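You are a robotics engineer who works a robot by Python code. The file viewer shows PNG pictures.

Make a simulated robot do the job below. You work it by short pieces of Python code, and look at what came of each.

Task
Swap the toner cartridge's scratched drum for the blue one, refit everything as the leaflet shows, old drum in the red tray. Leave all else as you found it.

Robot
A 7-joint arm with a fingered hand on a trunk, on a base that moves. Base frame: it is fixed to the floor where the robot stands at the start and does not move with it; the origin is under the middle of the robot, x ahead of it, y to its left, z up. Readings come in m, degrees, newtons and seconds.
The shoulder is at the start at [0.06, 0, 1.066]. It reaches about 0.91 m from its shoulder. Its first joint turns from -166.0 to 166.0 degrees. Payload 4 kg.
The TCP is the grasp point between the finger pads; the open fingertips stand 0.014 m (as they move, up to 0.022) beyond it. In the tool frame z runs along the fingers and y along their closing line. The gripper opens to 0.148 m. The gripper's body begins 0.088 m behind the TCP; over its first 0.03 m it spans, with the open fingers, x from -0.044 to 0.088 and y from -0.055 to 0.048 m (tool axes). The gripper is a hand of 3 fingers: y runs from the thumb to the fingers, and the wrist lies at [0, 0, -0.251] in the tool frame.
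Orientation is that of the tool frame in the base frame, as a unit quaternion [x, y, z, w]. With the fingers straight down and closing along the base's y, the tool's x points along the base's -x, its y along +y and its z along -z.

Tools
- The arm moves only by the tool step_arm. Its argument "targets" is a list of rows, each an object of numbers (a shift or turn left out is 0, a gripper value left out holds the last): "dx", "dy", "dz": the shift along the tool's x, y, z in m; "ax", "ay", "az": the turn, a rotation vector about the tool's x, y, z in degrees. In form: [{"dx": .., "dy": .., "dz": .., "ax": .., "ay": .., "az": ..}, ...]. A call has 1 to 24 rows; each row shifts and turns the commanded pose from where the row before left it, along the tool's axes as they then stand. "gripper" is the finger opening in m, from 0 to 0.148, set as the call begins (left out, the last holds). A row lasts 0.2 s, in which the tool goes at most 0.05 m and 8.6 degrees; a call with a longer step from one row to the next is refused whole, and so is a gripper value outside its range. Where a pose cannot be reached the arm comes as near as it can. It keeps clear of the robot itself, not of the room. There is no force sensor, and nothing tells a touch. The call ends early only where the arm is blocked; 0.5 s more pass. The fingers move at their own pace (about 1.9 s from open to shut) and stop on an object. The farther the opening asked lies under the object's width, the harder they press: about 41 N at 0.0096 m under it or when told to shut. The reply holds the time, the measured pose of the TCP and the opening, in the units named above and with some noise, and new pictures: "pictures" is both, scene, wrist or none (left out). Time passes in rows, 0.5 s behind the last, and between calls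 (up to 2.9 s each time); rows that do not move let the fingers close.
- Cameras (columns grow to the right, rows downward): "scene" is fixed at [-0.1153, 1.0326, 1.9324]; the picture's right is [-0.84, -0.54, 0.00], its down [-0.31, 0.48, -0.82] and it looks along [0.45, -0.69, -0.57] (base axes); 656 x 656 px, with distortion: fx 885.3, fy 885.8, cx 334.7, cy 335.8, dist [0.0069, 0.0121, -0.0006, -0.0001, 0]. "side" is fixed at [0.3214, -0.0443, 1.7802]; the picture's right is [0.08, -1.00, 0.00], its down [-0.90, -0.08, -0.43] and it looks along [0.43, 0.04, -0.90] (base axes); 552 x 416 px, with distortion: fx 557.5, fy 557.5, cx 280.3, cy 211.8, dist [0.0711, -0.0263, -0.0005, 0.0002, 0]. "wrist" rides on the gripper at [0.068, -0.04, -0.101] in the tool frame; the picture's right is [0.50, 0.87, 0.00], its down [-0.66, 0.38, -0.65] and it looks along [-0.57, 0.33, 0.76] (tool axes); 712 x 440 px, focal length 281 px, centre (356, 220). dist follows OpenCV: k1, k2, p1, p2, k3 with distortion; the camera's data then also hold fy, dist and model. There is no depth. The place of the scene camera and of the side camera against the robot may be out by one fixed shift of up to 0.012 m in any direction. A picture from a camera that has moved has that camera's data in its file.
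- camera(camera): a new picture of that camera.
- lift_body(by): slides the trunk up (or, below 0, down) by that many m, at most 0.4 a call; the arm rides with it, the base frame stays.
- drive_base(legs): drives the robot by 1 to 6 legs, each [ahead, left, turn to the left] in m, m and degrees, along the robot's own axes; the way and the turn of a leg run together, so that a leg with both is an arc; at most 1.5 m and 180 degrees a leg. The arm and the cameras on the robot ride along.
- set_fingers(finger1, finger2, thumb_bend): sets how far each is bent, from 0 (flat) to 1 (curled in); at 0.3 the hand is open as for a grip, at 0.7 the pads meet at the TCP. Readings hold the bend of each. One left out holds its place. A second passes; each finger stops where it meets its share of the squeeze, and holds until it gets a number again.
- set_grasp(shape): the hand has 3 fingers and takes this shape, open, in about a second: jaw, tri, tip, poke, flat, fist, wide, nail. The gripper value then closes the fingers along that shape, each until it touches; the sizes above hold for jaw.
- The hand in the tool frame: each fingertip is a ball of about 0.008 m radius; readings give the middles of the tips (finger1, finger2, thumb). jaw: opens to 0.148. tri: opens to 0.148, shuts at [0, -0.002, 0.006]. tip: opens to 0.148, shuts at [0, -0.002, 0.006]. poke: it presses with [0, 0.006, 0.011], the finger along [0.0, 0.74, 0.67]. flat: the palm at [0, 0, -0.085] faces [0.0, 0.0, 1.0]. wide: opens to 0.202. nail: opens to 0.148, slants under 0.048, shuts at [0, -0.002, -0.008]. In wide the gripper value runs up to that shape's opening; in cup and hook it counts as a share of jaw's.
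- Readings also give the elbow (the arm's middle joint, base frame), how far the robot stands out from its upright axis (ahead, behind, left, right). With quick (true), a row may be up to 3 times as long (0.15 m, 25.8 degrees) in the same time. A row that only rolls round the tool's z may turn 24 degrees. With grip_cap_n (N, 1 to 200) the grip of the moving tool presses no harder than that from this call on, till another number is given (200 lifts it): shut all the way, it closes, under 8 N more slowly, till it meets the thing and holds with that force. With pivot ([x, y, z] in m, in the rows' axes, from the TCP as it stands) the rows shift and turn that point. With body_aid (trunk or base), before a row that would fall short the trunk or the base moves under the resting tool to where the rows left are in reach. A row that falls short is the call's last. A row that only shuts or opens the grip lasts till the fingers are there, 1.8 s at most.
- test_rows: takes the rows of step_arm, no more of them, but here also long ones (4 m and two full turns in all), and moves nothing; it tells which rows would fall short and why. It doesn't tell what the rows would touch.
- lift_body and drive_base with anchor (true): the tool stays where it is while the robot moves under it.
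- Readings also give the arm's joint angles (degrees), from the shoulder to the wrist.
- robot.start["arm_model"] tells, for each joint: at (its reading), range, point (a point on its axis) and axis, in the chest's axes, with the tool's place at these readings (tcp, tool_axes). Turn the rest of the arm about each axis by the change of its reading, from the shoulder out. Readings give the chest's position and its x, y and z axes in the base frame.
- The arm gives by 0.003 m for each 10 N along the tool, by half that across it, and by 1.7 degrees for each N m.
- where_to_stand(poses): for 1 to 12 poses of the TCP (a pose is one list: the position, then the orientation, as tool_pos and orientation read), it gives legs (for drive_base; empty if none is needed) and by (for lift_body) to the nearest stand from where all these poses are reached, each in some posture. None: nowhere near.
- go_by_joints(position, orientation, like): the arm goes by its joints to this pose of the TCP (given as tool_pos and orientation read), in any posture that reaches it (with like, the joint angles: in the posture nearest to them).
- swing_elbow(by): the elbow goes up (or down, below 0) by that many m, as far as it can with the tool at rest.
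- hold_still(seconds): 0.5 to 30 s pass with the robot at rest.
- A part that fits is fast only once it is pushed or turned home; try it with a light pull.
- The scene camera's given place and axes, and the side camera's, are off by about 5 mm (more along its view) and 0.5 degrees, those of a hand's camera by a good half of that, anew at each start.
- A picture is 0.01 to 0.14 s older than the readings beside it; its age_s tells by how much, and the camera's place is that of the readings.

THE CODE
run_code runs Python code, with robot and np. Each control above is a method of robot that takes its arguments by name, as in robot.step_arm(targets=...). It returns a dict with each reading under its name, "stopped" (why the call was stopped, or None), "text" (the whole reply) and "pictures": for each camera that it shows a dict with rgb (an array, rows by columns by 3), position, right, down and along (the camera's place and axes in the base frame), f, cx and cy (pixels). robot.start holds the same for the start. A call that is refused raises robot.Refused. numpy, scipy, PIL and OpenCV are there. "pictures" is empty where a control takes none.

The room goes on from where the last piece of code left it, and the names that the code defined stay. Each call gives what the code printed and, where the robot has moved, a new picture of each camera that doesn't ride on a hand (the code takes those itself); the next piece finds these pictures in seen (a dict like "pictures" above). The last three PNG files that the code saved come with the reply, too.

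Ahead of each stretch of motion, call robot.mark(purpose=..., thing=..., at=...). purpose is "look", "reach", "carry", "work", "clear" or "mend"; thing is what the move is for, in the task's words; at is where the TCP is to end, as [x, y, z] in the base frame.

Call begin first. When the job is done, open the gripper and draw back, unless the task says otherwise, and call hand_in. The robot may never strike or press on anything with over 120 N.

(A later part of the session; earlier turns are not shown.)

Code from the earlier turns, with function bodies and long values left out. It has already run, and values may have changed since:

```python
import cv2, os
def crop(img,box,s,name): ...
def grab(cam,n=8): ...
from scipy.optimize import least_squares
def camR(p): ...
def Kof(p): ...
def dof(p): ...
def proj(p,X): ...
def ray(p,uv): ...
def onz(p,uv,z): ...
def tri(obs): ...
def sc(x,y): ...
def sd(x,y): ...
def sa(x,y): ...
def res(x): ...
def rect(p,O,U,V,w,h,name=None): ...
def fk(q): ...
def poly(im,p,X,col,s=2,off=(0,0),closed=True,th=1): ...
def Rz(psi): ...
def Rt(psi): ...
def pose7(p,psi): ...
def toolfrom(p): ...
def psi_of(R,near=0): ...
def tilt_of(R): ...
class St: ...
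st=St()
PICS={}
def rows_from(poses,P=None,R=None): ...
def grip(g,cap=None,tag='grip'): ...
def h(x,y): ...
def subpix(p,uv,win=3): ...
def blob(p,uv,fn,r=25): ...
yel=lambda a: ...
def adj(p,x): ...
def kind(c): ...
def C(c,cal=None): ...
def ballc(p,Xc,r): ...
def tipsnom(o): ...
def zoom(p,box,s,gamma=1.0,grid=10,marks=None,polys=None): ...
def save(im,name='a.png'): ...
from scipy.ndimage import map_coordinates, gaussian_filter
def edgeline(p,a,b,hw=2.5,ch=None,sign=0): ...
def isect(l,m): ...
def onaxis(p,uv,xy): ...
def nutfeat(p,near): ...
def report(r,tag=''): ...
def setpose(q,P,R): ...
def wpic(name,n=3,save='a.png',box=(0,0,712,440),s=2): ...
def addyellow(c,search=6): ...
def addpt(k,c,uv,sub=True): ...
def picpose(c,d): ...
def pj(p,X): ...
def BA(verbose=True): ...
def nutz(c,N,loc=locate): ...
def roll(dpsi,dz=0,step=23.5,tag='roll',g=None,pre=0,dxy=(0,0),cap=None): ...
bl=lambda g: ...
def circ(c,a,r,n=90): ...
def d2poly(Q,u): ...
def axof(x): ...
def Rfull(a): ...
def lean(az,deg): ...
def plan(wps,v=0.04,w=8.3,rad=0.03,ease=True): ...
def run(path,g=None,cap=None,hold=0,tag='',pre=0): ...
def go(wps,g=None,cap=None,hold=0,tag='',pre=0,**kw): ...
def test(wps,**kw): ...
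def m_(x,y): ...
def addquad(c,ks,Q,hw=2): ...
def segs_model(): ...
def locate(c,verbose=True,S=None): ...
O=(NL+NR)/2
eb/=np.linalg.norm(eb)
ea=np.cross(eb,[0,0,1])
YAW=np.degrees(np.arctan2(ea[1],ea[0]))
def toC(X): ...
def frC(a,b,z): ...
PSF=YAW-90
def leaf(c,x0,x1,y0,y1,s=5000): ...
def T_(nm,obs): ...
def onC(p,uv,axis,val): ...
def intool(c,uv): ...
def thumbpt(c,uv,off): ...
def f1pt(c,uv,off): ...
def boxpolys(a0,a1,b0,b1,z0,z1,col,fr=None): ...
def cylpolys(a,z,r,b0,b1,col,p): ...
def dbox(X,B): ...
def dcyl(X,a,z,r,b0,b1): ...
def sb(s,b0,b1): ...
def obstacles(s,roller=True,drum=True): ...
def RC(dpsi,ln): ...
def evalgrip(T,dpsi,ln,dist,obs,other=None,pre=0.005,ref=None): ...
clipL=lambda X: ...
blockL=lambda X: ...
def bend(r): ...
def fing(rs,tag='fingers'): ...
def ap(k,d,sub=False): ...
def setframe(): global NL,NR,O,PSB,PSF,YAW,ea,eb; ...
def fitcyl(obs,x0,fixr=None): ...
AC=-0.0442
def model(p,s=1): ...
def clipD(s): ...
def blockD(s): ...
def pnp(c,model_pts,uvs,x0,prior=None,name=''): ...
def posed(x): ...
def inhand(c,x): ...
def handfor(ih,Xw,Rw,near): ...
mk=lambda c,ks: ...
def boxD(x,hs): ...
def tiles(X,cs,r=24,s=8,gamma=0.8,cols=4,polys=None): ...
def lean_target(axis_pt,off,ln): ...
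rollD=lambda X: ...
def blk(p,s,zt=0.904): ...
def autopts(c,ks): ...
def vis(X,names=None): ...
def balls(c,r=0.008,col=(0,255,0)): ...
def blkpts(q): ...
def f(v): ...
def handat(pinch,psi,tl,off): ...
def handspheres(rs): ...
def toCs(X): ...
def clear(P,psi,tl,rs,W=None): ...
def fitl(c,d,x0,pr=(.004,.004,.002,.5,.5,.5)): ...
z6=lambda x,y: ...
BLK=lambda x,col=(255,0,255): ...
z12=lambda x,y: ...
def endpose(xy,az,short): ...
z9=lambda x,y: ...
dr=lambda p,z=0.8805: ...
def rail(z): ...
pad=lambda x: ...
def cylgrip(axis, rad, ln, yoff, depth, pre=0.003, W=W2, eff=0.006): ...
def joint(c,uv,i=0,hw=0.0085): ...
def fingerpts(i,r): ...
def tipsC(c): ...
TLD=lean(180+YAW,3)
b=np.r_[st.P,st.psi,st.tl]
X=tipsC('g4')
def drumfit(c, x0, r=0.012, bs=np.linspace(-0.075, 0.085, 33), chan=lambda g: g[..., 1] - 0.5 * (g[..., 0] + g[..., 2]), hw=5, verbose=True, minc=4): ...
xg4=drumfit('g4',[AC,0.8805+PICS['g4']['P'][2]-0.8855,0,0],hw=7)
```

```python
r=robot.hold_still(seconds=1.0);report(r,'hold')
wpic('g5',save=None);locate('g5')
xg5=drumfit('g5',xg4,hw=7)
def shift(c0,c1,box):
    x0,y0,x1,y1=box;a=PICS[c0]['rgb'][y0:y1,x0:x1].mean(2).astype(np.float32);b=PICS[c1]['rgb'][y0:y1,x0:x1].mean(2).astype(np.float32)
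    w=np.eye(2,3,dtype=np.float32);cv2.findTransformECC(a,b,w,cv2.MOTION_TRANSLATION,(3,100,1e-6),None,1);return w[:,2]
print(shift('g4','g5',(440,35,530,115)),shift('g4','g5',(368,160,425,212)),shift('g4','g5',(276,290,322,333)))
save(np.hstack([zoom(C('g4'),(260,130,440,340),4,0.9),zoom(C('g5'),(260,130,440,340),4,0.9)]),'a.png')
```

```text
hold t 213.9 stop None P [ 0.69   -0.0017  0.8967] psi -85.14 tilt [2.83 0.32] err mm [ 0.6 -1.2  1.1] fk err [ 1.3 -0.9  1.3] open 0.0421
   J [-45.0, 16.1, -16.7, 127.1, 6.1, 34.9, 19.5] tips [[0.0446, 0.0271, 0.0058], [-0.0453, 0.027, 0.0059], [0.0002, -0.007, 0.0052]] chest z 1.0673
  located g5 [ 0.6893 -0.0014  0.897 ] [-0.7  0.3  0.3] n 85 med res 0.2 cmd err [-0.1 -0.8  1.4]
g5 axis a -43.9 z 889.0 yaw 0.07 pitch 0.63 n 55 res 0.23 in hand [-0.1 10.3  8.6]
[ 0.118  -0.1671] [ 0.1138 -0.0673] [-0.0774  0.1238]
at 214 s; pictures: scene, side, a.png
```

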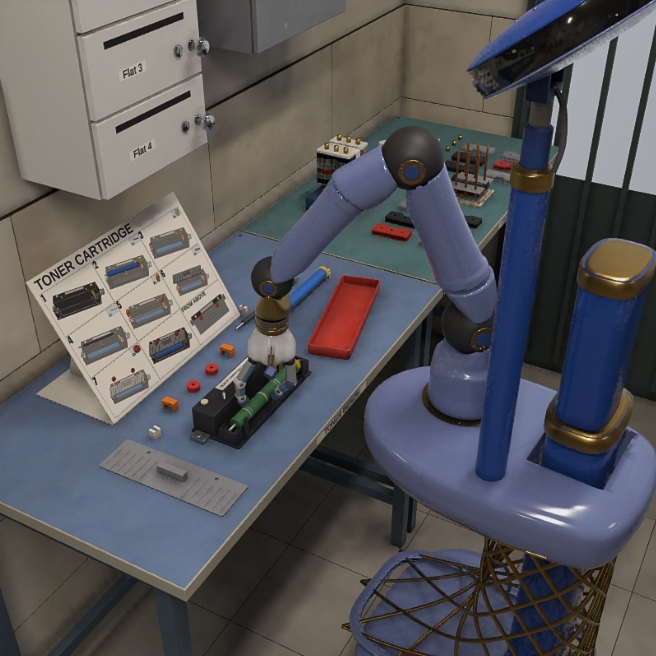

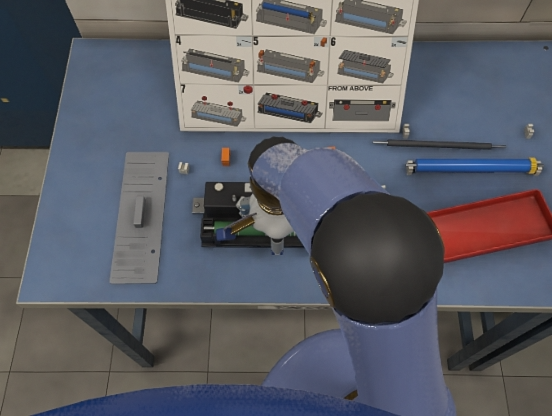

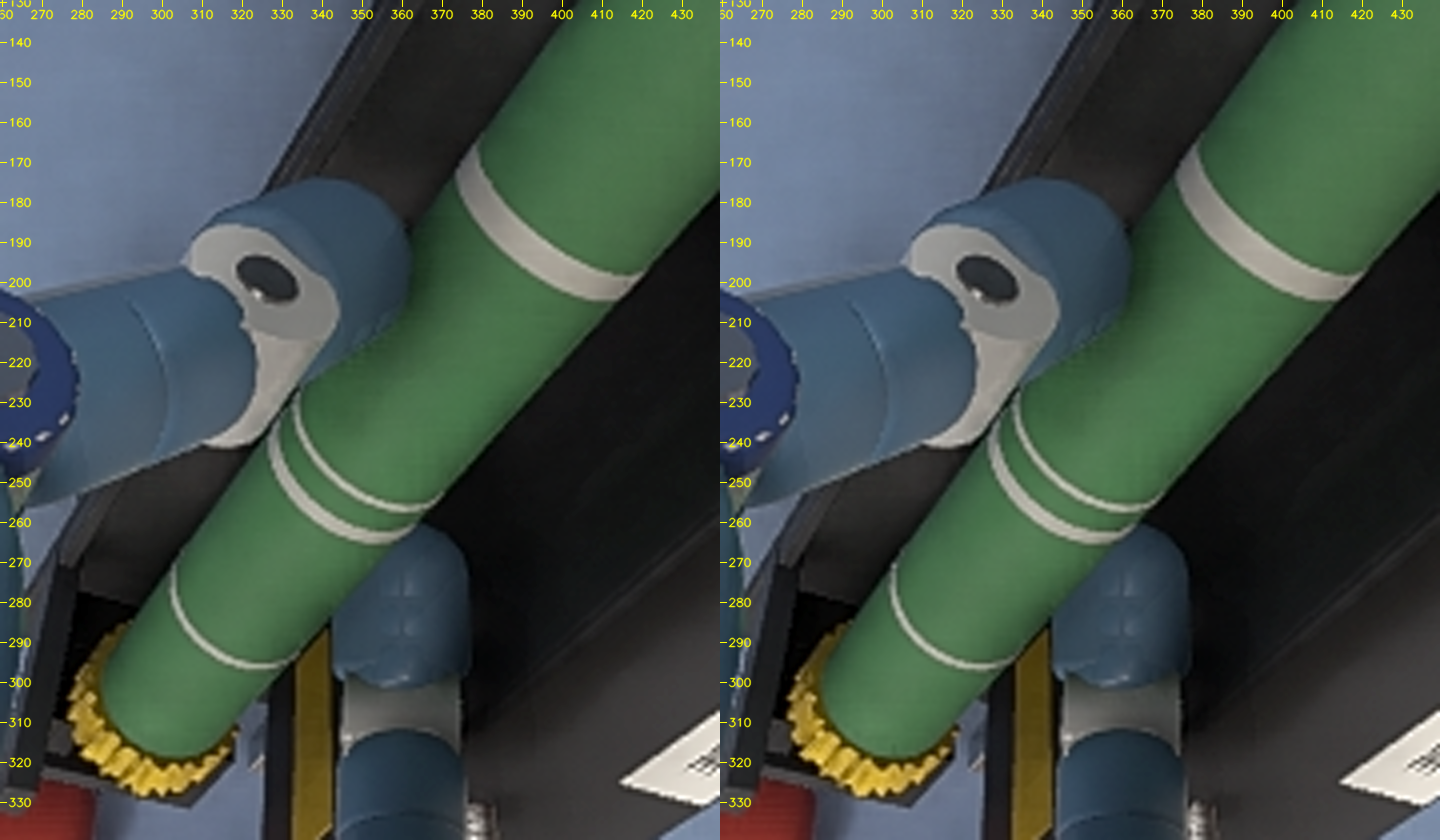

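```python
cor=np.array([(0.643,-0.204),(0.728,-0.181),(0.818,-0.452)]);cor=np.vstack([cor,cor[0]+cor[2]-cor[1]])
def traypoly(c,yaw,L,W,z):
    R=Rz(yaw);return np.array([c+R@[sx*W/2,sy*L/2,0]+[0,0,z] for sx,sy in ((-1,-1),(-1,1),(1,1),(1,-1),(-1,-1))])
TC=np.r_[cor.mean(0),0];TY=18.0
pol=[(traypoly(TC,TY,0.286,0.088,0.885),(0,255,0))]
a=zoom(C('S9'),(295,262,395,372),7,1,polys=pol);b=zoom(C('D9'),(370,175,552,285),7,1,polys=pol)
save(a,'a.png');save(b,'b.png');save(zoom(C('b5'),(0,0,260,400),2.5,1,polys=pol),'c.png');print(TC)
```

```text
[ 0.7305 -0.328   0.    ]
at 214 s; pictures: a.png, b.png, c.png
```

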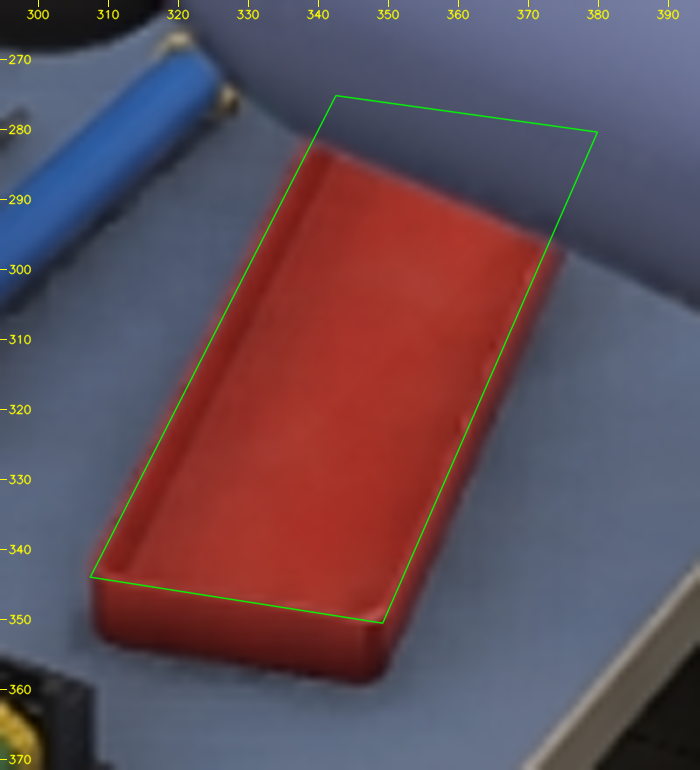

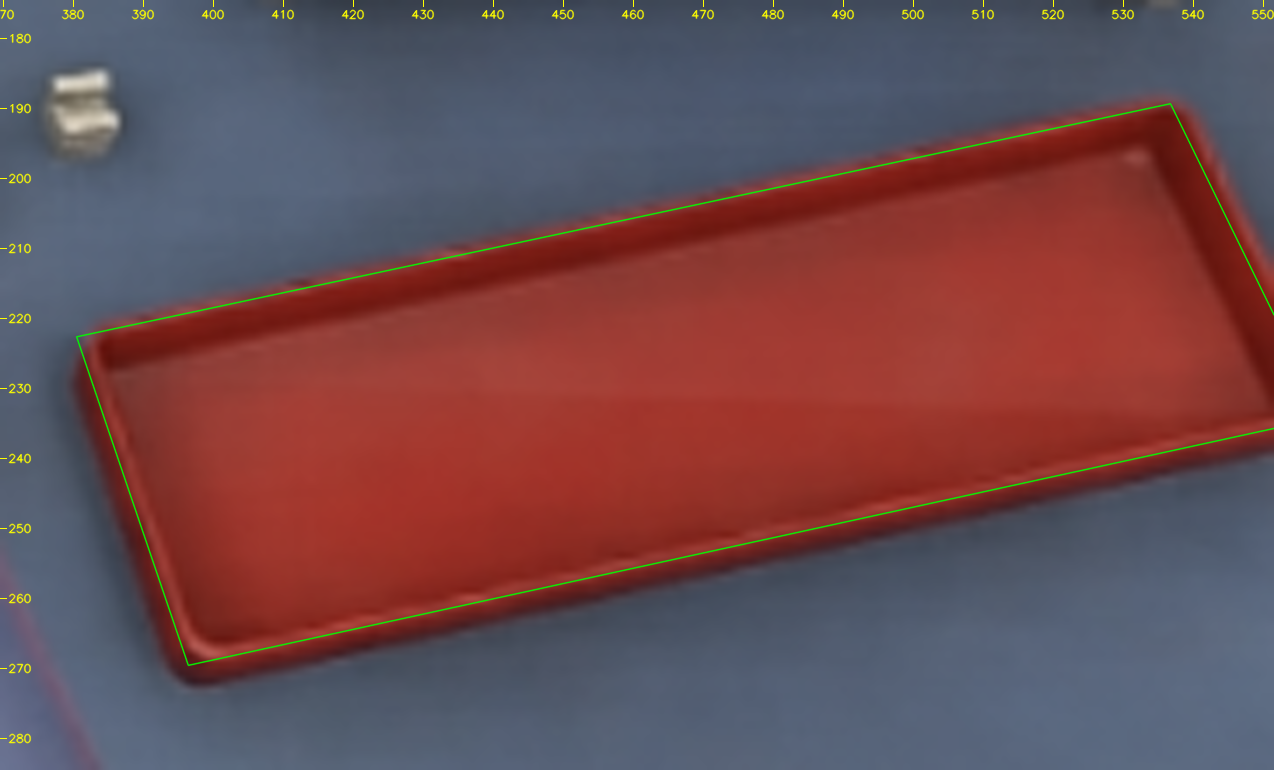

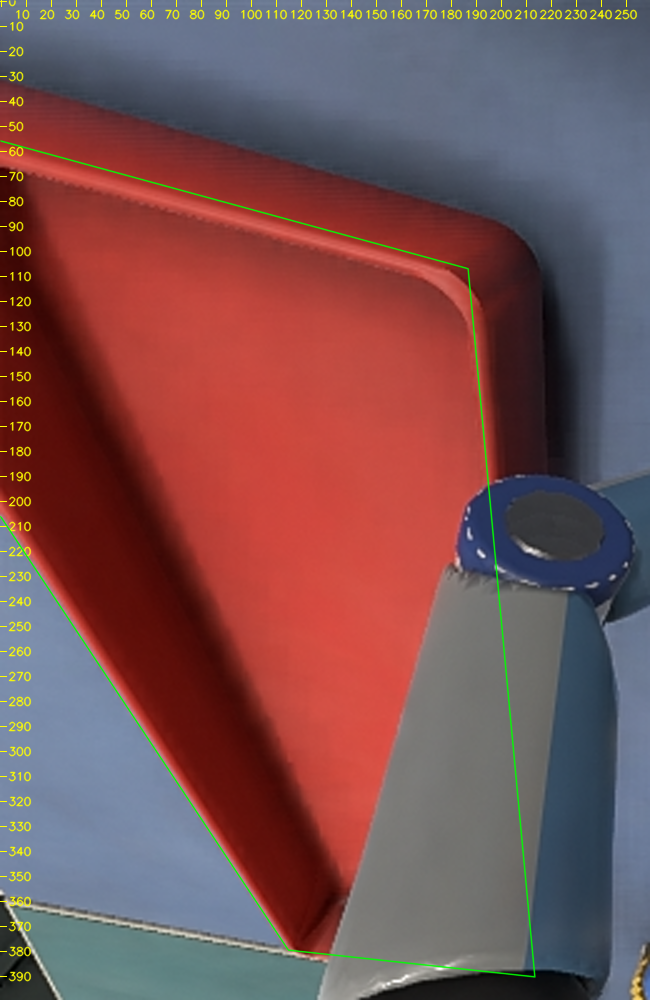

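```python
TC=np.array([0.7315,-0.329,0]);psT=TY-90
GT=TC+Rz(TY)@[0.003-0.0102,-0.002,0.8838]
robot.mark(purpose='carry',thing='scratched drum',at=GT.tolist())
P0=st.P.copy();Ed=np.array([-0.0002,-0.001,0.0014])
W_=[(P0+[-0.002,0,0.047],PSF,0.014,TLD),(np.r_[(P0[:2]*0.45+GT[:2]*0.55)-[0.006,0],0.943],PSF+4,0.034,TLD*0.6),(GT+[0,0,0.055],psT,0.034),(GT-Ed,psT,0.012)]
pa=plan(W_,rad=0.025);print(len(pa));test(W_,rad=0.025)
run(pa,tag='drum to tray')
wpic('g6');print(shift('g5','g6',(440,35,530,115)),shift('g5','g6',(368,160,425,212)),shift('g5','g6',(276,290,322,333)))
```

```text
18
every row is in reach
fingertips at the last pose, as now bent (base frame): [[0.739, -0.282, 0.879], [0.766, -0.367, 0.878], [0.72, -0.335, 0.88]]
drum to tray (18 rows) t 217.8 stop None P [ 0.7267 -0.3338  0.8852] psi -71.74 tilt [ 0.   -0.05] err mm [ 1.2 -1.7  2.8] fk err [ 1.  -1.   2.7] open 0.0421
   J [-2.7, 24.1, -30.9, 120.7, 18.9, 39.9, -58.7] tips [[0.0442, 0.0291, 0.006], [-0.0452, 0.0262, 0.0061], [0.0, -0.0078, 0.0049]] chest z 1.0667
[7.338  5.8509] [1.9294 1.2047] [-3.1454 -0.4208]
at 218 s; pictures: scene, side, a.png
```

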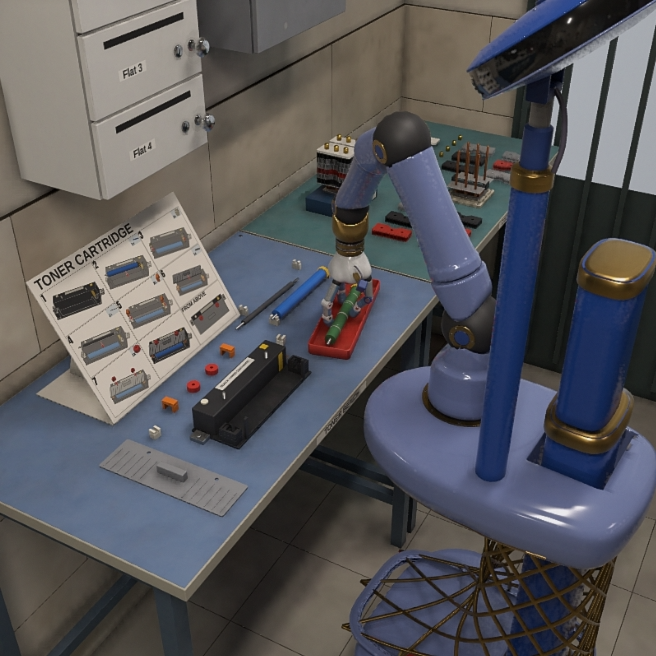

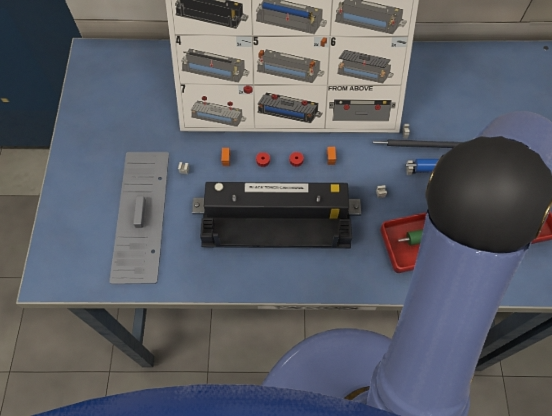

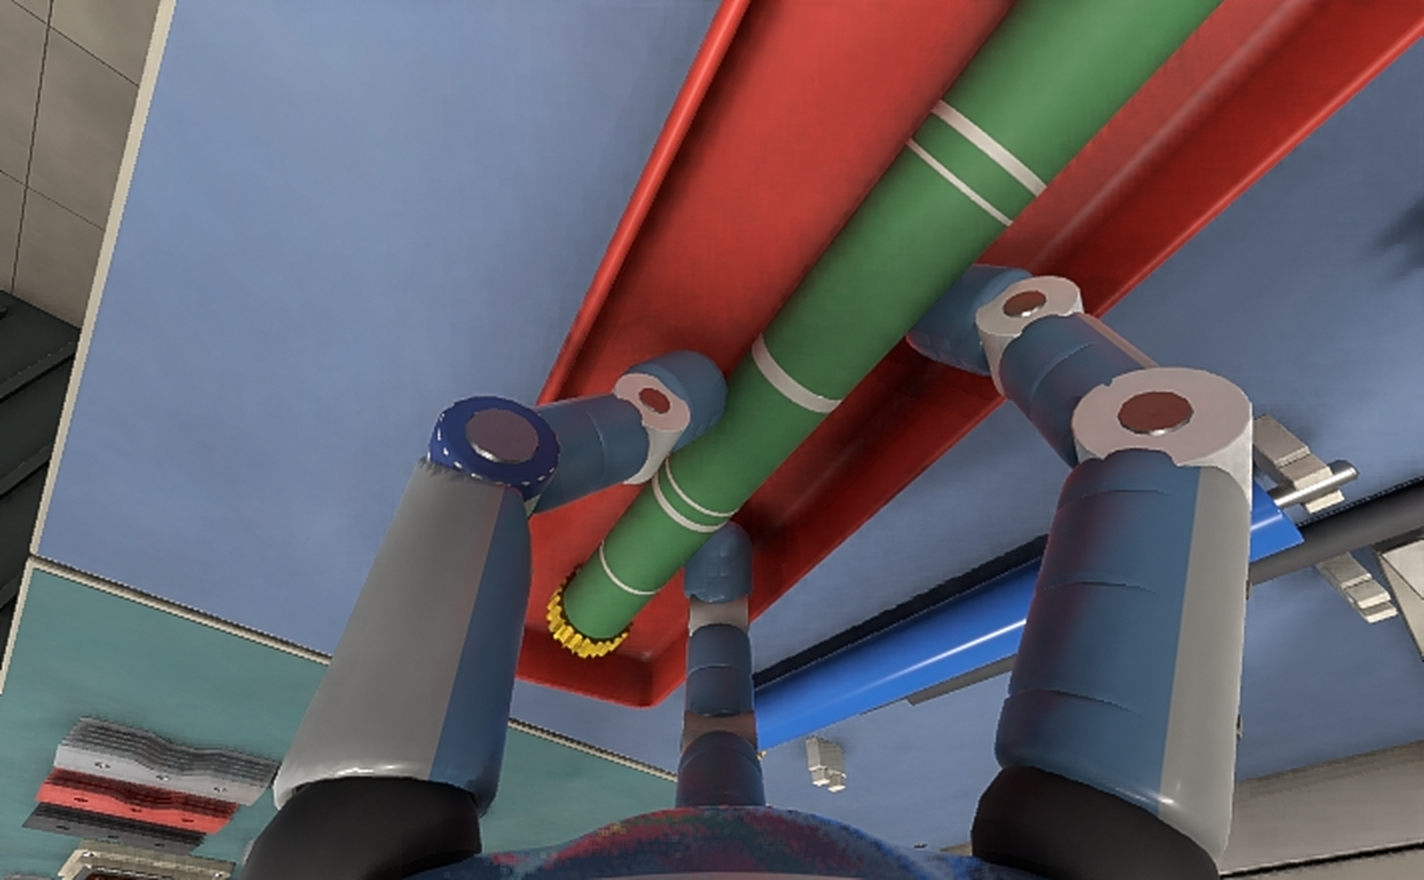

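```python
robot.mark(purpose='clear',thing='scratched drum',at=(st.P+[0,0,0.05]).tolist())
fing([0.061,0.061,0.014])
wpic('g7')
blue=lambda g:g[...,2]-g[...,0]
def bd(p,a=0.0905,z=0.879,b0=-0.44,b1=-0.237): return cylpolys(a,z,0.012,b0,b1,(255,0,0),p)+[(circ(frC(a,b,z),eb,0.014,40),(255,0,255)) for b in (b0,b0-0.01)]
save(zoom(C('D9'),(365,115,552,185),7,1,polys=bd(C('D9'))),'b.png')
save(zoom(C('o4'),(100,0,440,320),3,1,polys=bd(C('o4'))),'c.png')
```

```text
fingers t 219.0 stop None P [ 0.7265 -0.3337  0.8857] psi -71.74 tilt [ 0.07 -0.09] err mm [ 1.  -1.6  3.3] fk err [ 1.5 -1.5  3.3] open 0.0552
   J [-2.7, 24.0, -30.9, 120.7, 18.8, 39.8, -58.7] tips [[0.0533, 0.0307, 0.0064], [-0.054, 0.0309, 0.0058], [0.0, -0.015, 0.0059]] chest z 1.0667
   bend [0.41, 0.41, 0.66] r [61.5078 62.214  15.    ] asked [61. 61. 14.]
at 219 s; pictures: scene, side, a.png, b.png, c.png
```

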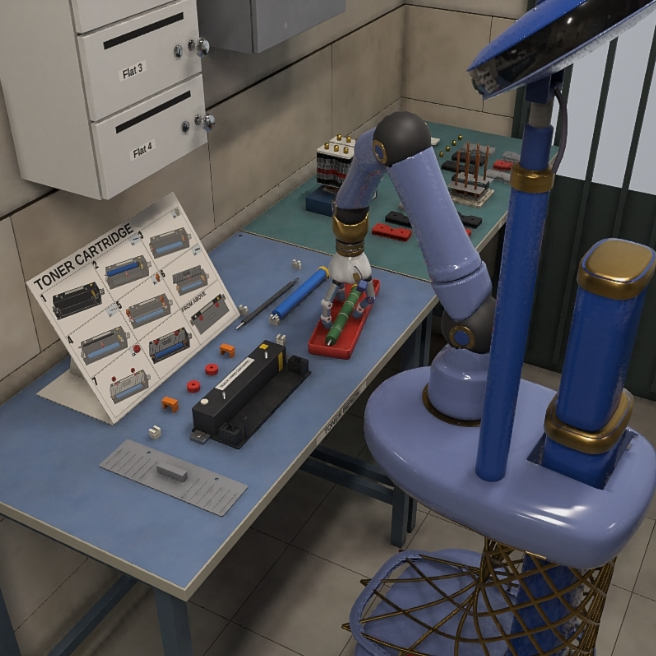

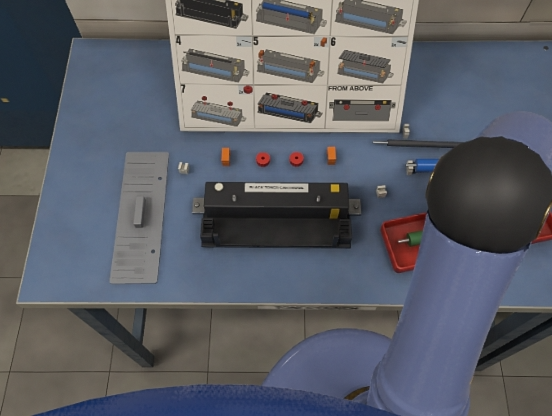

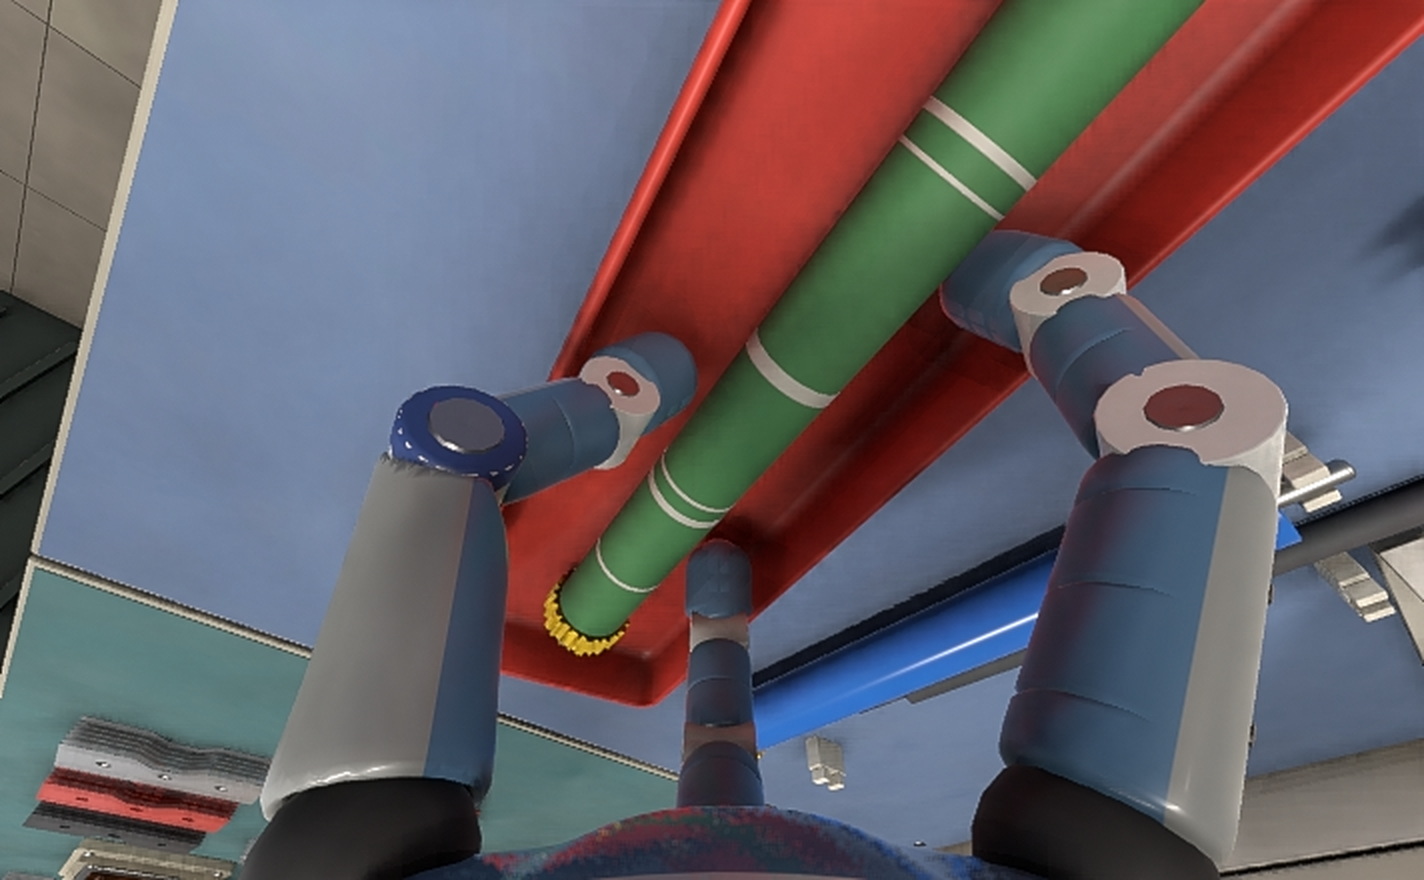

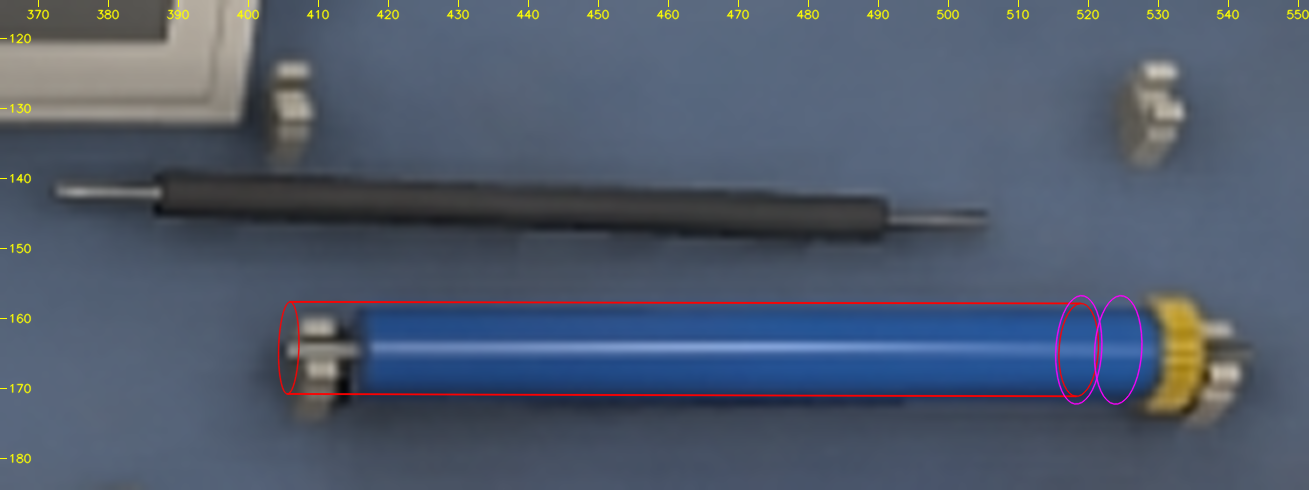

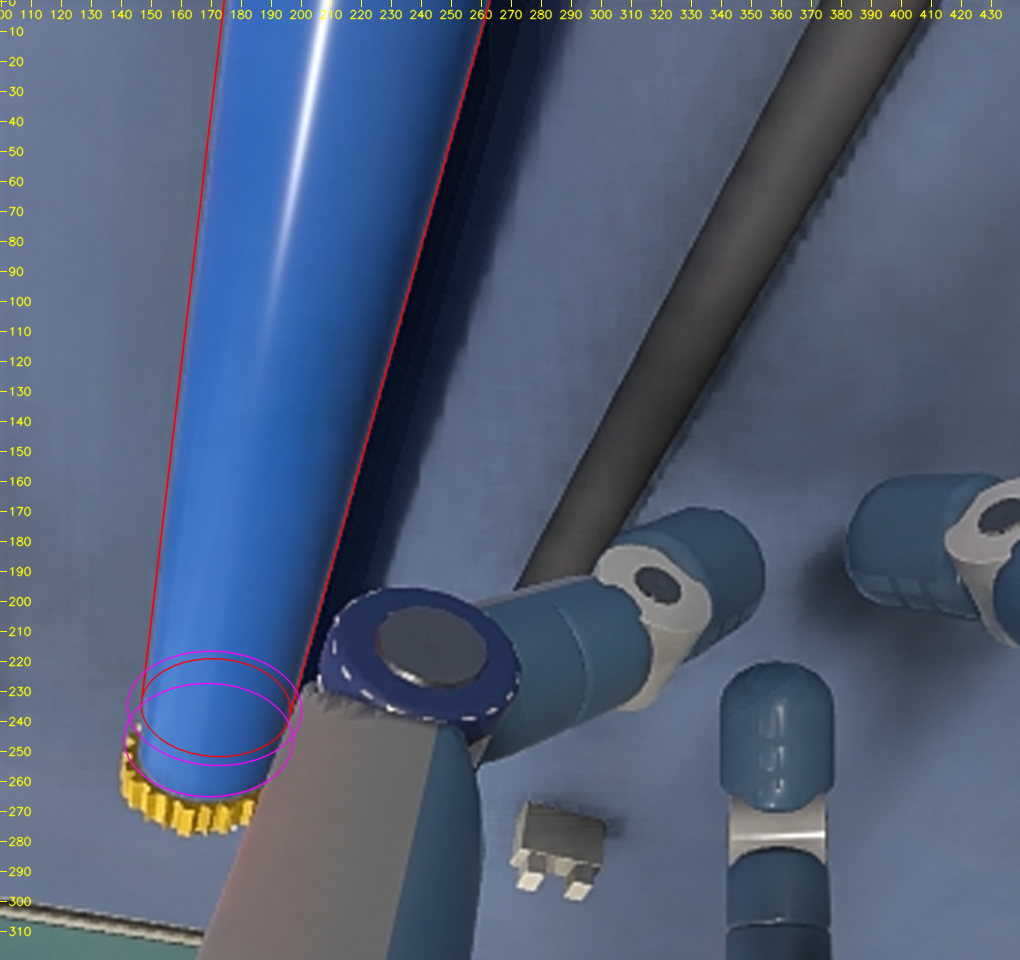

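```python
TLD=lean(180+YAW,3)
GN=frC(0.0895-0.0098,-0.360,0.884)
robot.mark(purpose='reach',thing='blue drum',at=GN.tolist())
En=np.array([0.0003,-0.001,0.0025])
go([(st.P+[0,0,0.047],st.psi,0.022),(GN+[-0.008,0,0.048],PSF,0.04,TLD),(GN+[0,0,0.026]-En,PSF,0.02,TLD)],rad=0.02,tag='over blue drum')
wpic('h0')
PICS['S12']=grab('scene',8)
xh0=drumfit('h0',[0.0895,0.879,0,0],bs=np.linspace(-0.44,-0.27,35),chan=lambda g:g[...,2]-g[...,0]*1.0,hw=6);print(xh0[0]+xh0[2]*-0.36,xh0[1]+xh0[3]*-0.36)
xo4=drumfit('o4',[0.0895,0.879,0,0],bs=np.linspace(-0.44,-0.27,35),chan=lambda g:g[...,2]-g[...,0]*1.0,hw=6);print(xo4[0]+xo4[2]*-0.36,xo4[1]+xo4[3]*-0.36)
save(zoom(C('h0'),(220,0,560,340),3,1,polys=bd(C('h0'),0.0895,0.879,-0.4565,-0.254)),'c.png')
```

```text
over blue drum (7 rows) t 220.7 stop None P [ 0.8526 -0.3488  0.9096] psi -85.05 tilt [2.85 0.31] err mm [ 1.4 -2.4  2.1] fk err [ 2.3 -1.2  1.3] open 0.0551
   J [-2.1, 37.2, -31.4, 93.7, 25.0, 53.4, -43.2] tips [[0.0533, 0.0307, 0.0064], [-0.054, 0.0309, 0.0058], [0.0, -0.015, 0.0059]] chest z 1.0651
h0 axis a 90.9 z 876.3 yaw -0.11 pitch 0.35 n 62 res 0.15 in hand [-0.1  8.5 36. ]
0.09157930902609762 0.874112771127318
o4 axis a 89.1 z 870.9 yaw -0.21 pitch -0.96 n 44 res 0.08 in hand [  0.  -79.7  17.4]
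0.09042214840536397 0.8769350489703938
at 221 s; pictures: scene, side, a.png, c.png
```

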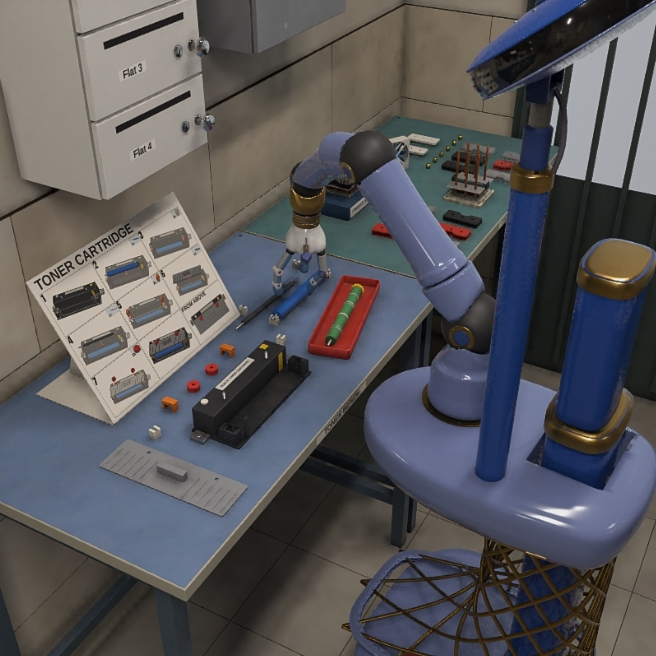

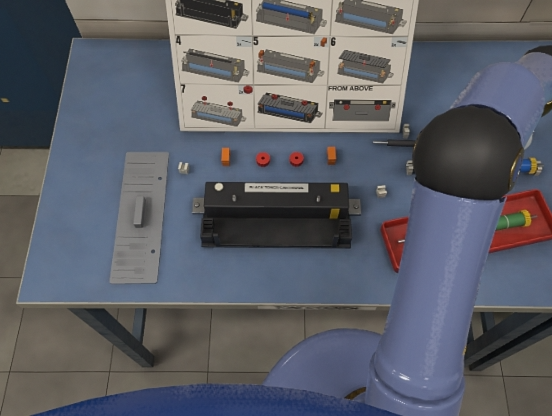

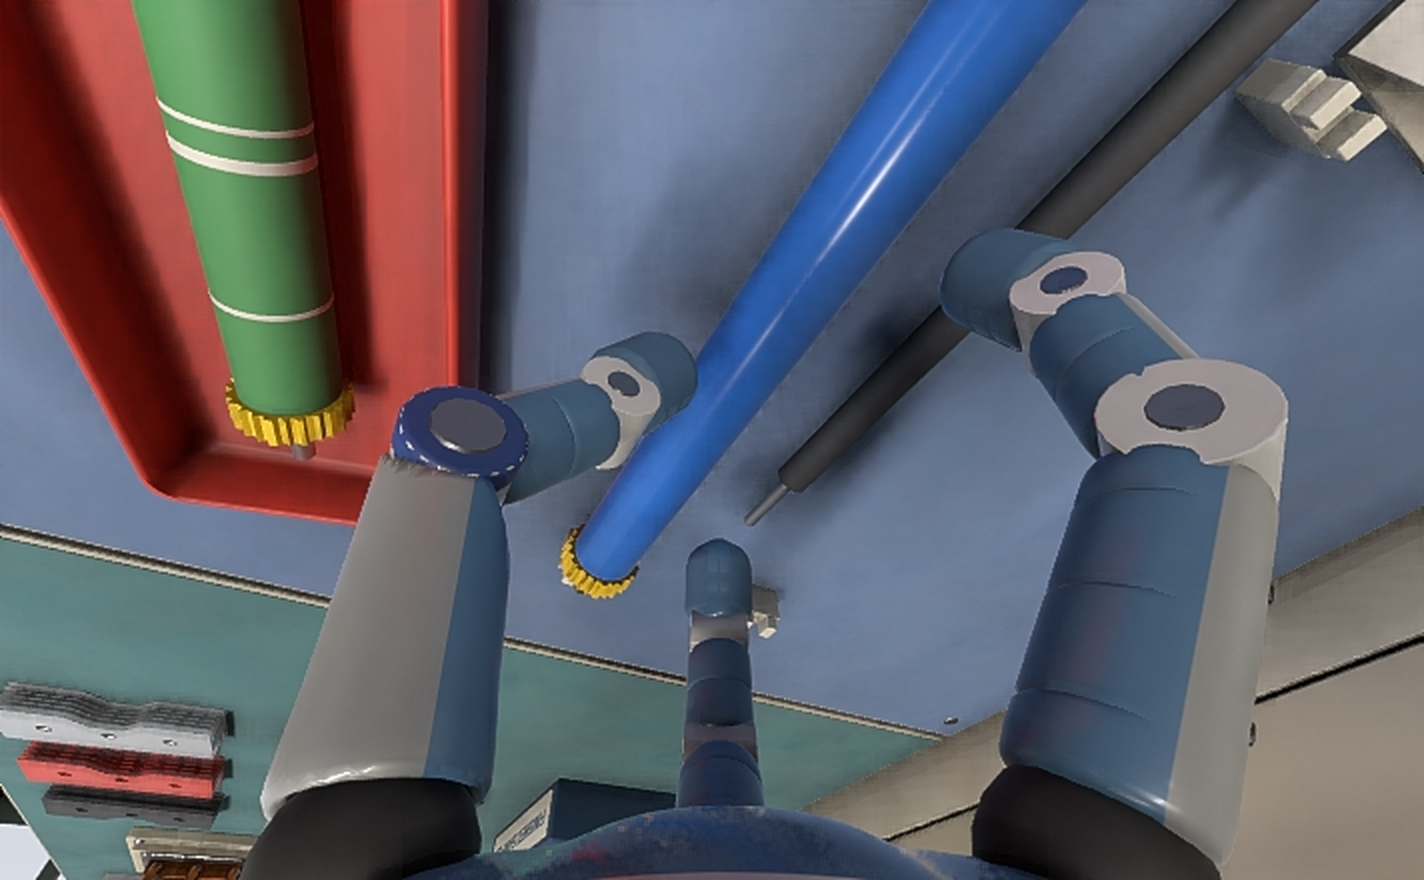

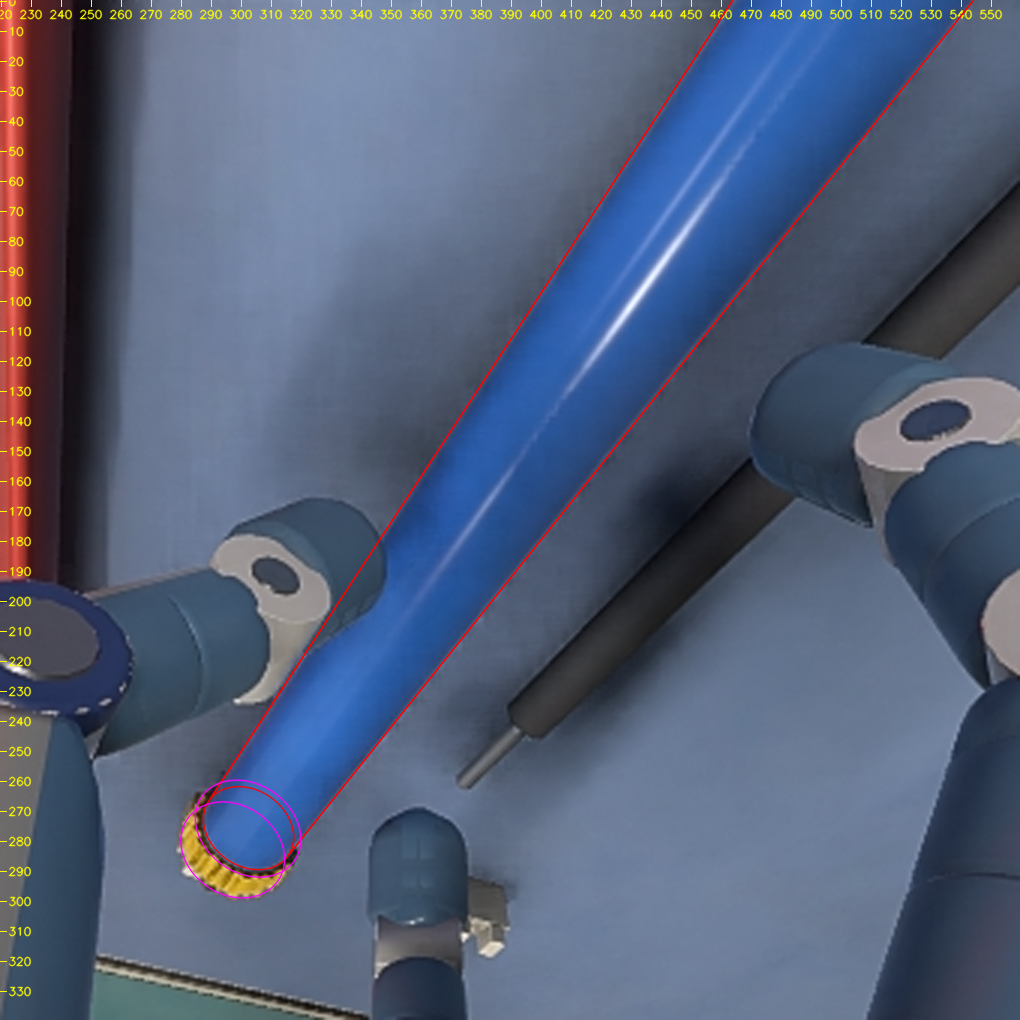

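```python
GN=frC(0.0800,-0.360,0.8820);En=np.array([0.0014,-0.0018,0.0018])
go([(GN-En,PSF-0.2,0.011,TLD)],tag='down on blue drum')
wpic('h1',save=None)
fing([0.048,0.048,0.004])
wpic('h2')
for c in ('h1','h2'):
    x=drumfit(c,[0.0895,0.877,0,0],bs=np.linspace(-0.44,-0.27,35),chan=lambda g:g[...,2]-g[...,0]*1.0,hw=6);print(x[0]+x[2]*-0.36,x[1]+x[3]*-0.36)
print(((tipsC('h2')-[0.09,-0.36,0.8775])*1000).round(1))
```

```text
down on blue drum (3 rows) t 221.7 stop None P [ 0.8517 -0.3474  0.8813] psi -85.62 tilt [2.86 0.4 ] err mm [ 1.3 -1.8  1.1] fk err [ 1.6 -1.2  0.7] open 0.0551
   J [-1.2, 39.4, -29.9, 95.3, 26.5, 49.7, -44.0] tips [[0.0533, 0.0307, 0.0064], [-0.054, 0.0309, 0.0058], [0.0, -0.015, 0.0059]] chest z 1.0651
fingers t 222.9 stop None P [ 0.852  -0.3473  0.8815] psi -85.61 tilt [2.88 0.4 ] err mm [ 1.6 -1.7  1.3] fk err [ 1.6 -1.2  1.5] open 0.0394
   J [-1.2, 39.4, -29.9, 95.3, 26.5, 49.7, -44.0] tips [[0.042, 0.0259, 0.0055], [-0.043, 0.0265, 0.0055], [0.001, -0.0085, 0.0059]] chest z 1.065
   bend [0.47, 0.47, 0.7] r [49.322 50.488  8.5  ] asked [48. 48.  4.]
h1 axis a 91.9 z 876.8 yaw 0.01 pitch 0.28 n 69 res 0.16 in hand [ 0.  11.6  6.8]
0.09181495809810726 0.8750460563009572
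h2 axis a 90.2 z 877.6 yaw -0.04 pitch 0.39 n 66 res 0.21 in hand [0.  9.7 6.8]
0.0904736060964618 0.8751199016875889
[[ 16.5  42.   -0.1]
 [ 16.8 -43.   -0.3]
 [-18.    1.1  -2.4]]
at 223 s; pictures: scene, side, a.png
```

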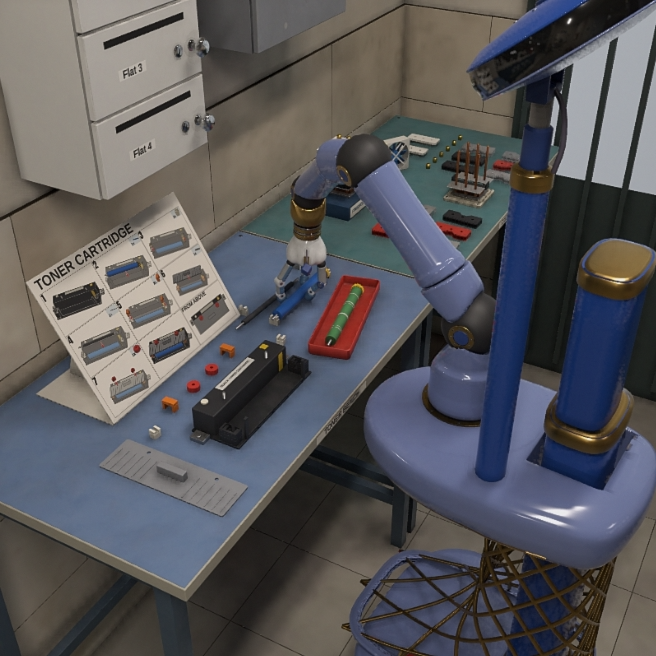

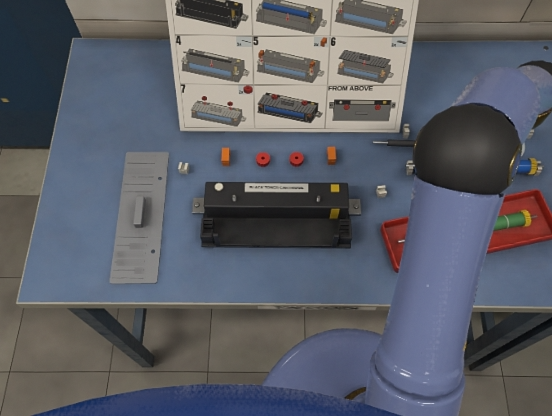

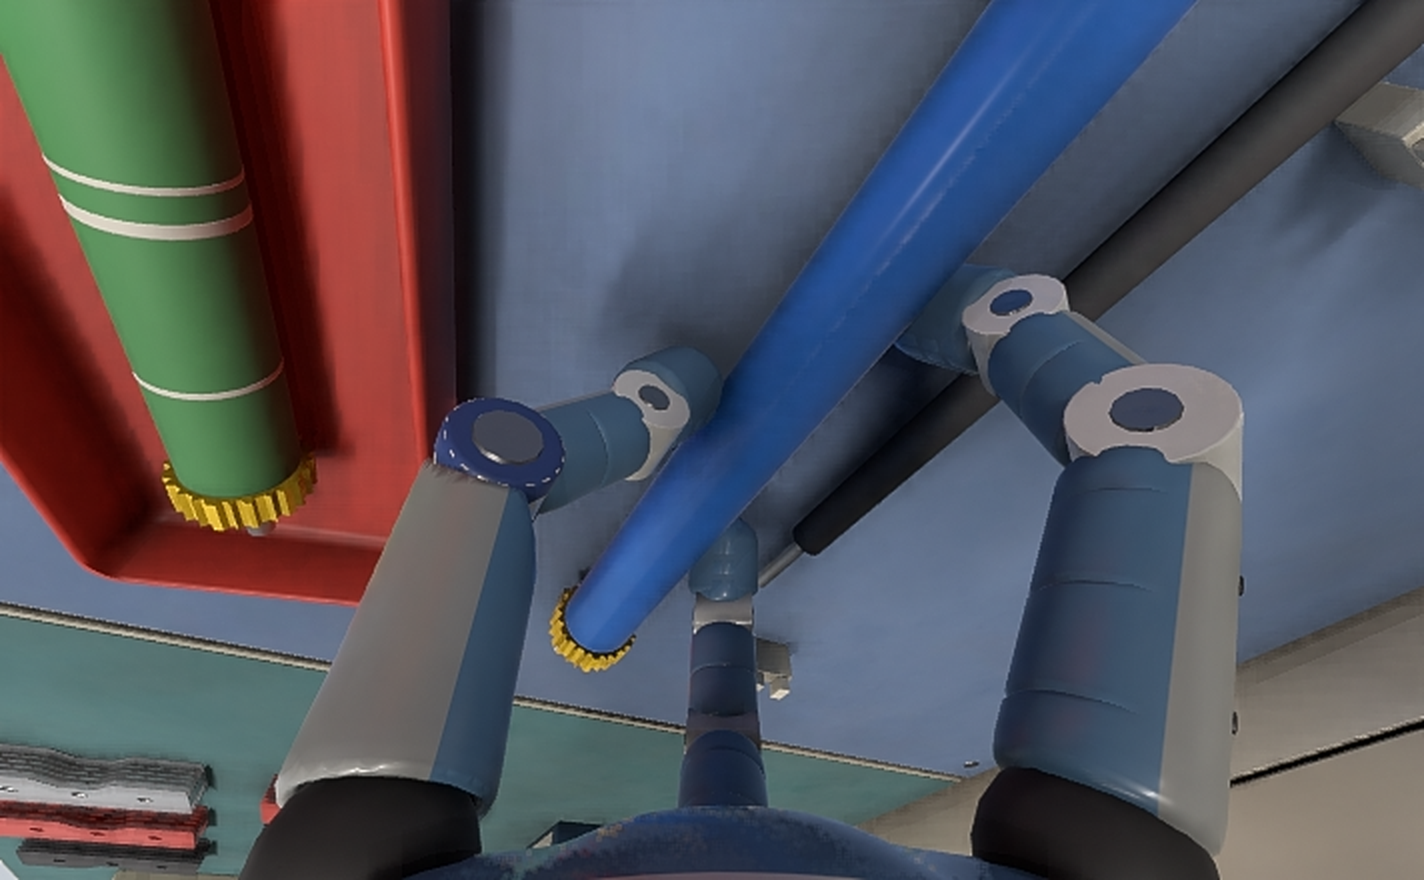

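```python
GI=frC(AC+0.0003-0.0100,0.0,0.8848)
robot.mark(purpose='carry',thing='blue drum',at=GI.tolist())
P0=st.P.copy();Ed=np.array([0.0,-0.0012,0.0018])
W_=[(P0+[0,0,0.05],PSF,0.012,TLD),(frC(-0.045,-0.26,0.946),PSF,0.032,TLD),(np.r_[GI[:2]-[0.002,0],0.946],PSF,0.034,TLD),(GI+[-0.001,0,0.028]-Ed,PSF,0.014,TLD)]
pa=plan(W_,rad=0.04);print(len(pa));test(W_,rad=0.04)
run(pa,tag='blue drum to housing')
wpic('h3');locate('h3')
BCH=lambda g:g[...,2]-g[...,0]*1.0
xh3=drumfit('h3',[AC,0.905,0,0],chan=BCH,hw=8)
```

```text
19
every row is in reach
fingertips at the last pose, as now bent (base frame): [[0.712, 0.045, 0.908], [0.719, -0.04, 0.908], [0.681, 0.001, 0.907]]
blue drum to housing (19 rows) t 227.0 stop None P [0.6886 0.0004 0.9126] psi -85.56 tilt [2.83 0.35] err mm [-0.2 -1.6  1.6] fk err [ 0.4 -0.4  1.3] open 0.0393
   J [-48.4, 14.0, -19.7, 126.2, 5.8, 38.0, 20.7] tips [[0.042, 0.0259, 0.0055], [-0.0418, 0.0261, 0.0065], [0.001, -0.0085, 0.0059]] chest z 1.0655
  located h3 [0.6889 0.0004 0.9126] [ 0.3 -0.  -0. ] n 102 med res 0.16 cmd err [ 0.1 -1.7  1.6]
h3 axis a -45.0 z 906.5 yaw -0.23 pitch 1.32 n 62 res 0.12 in hand [-0.   9.5  6.6]
at 227 s; pictures: scene, side, a.png
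```

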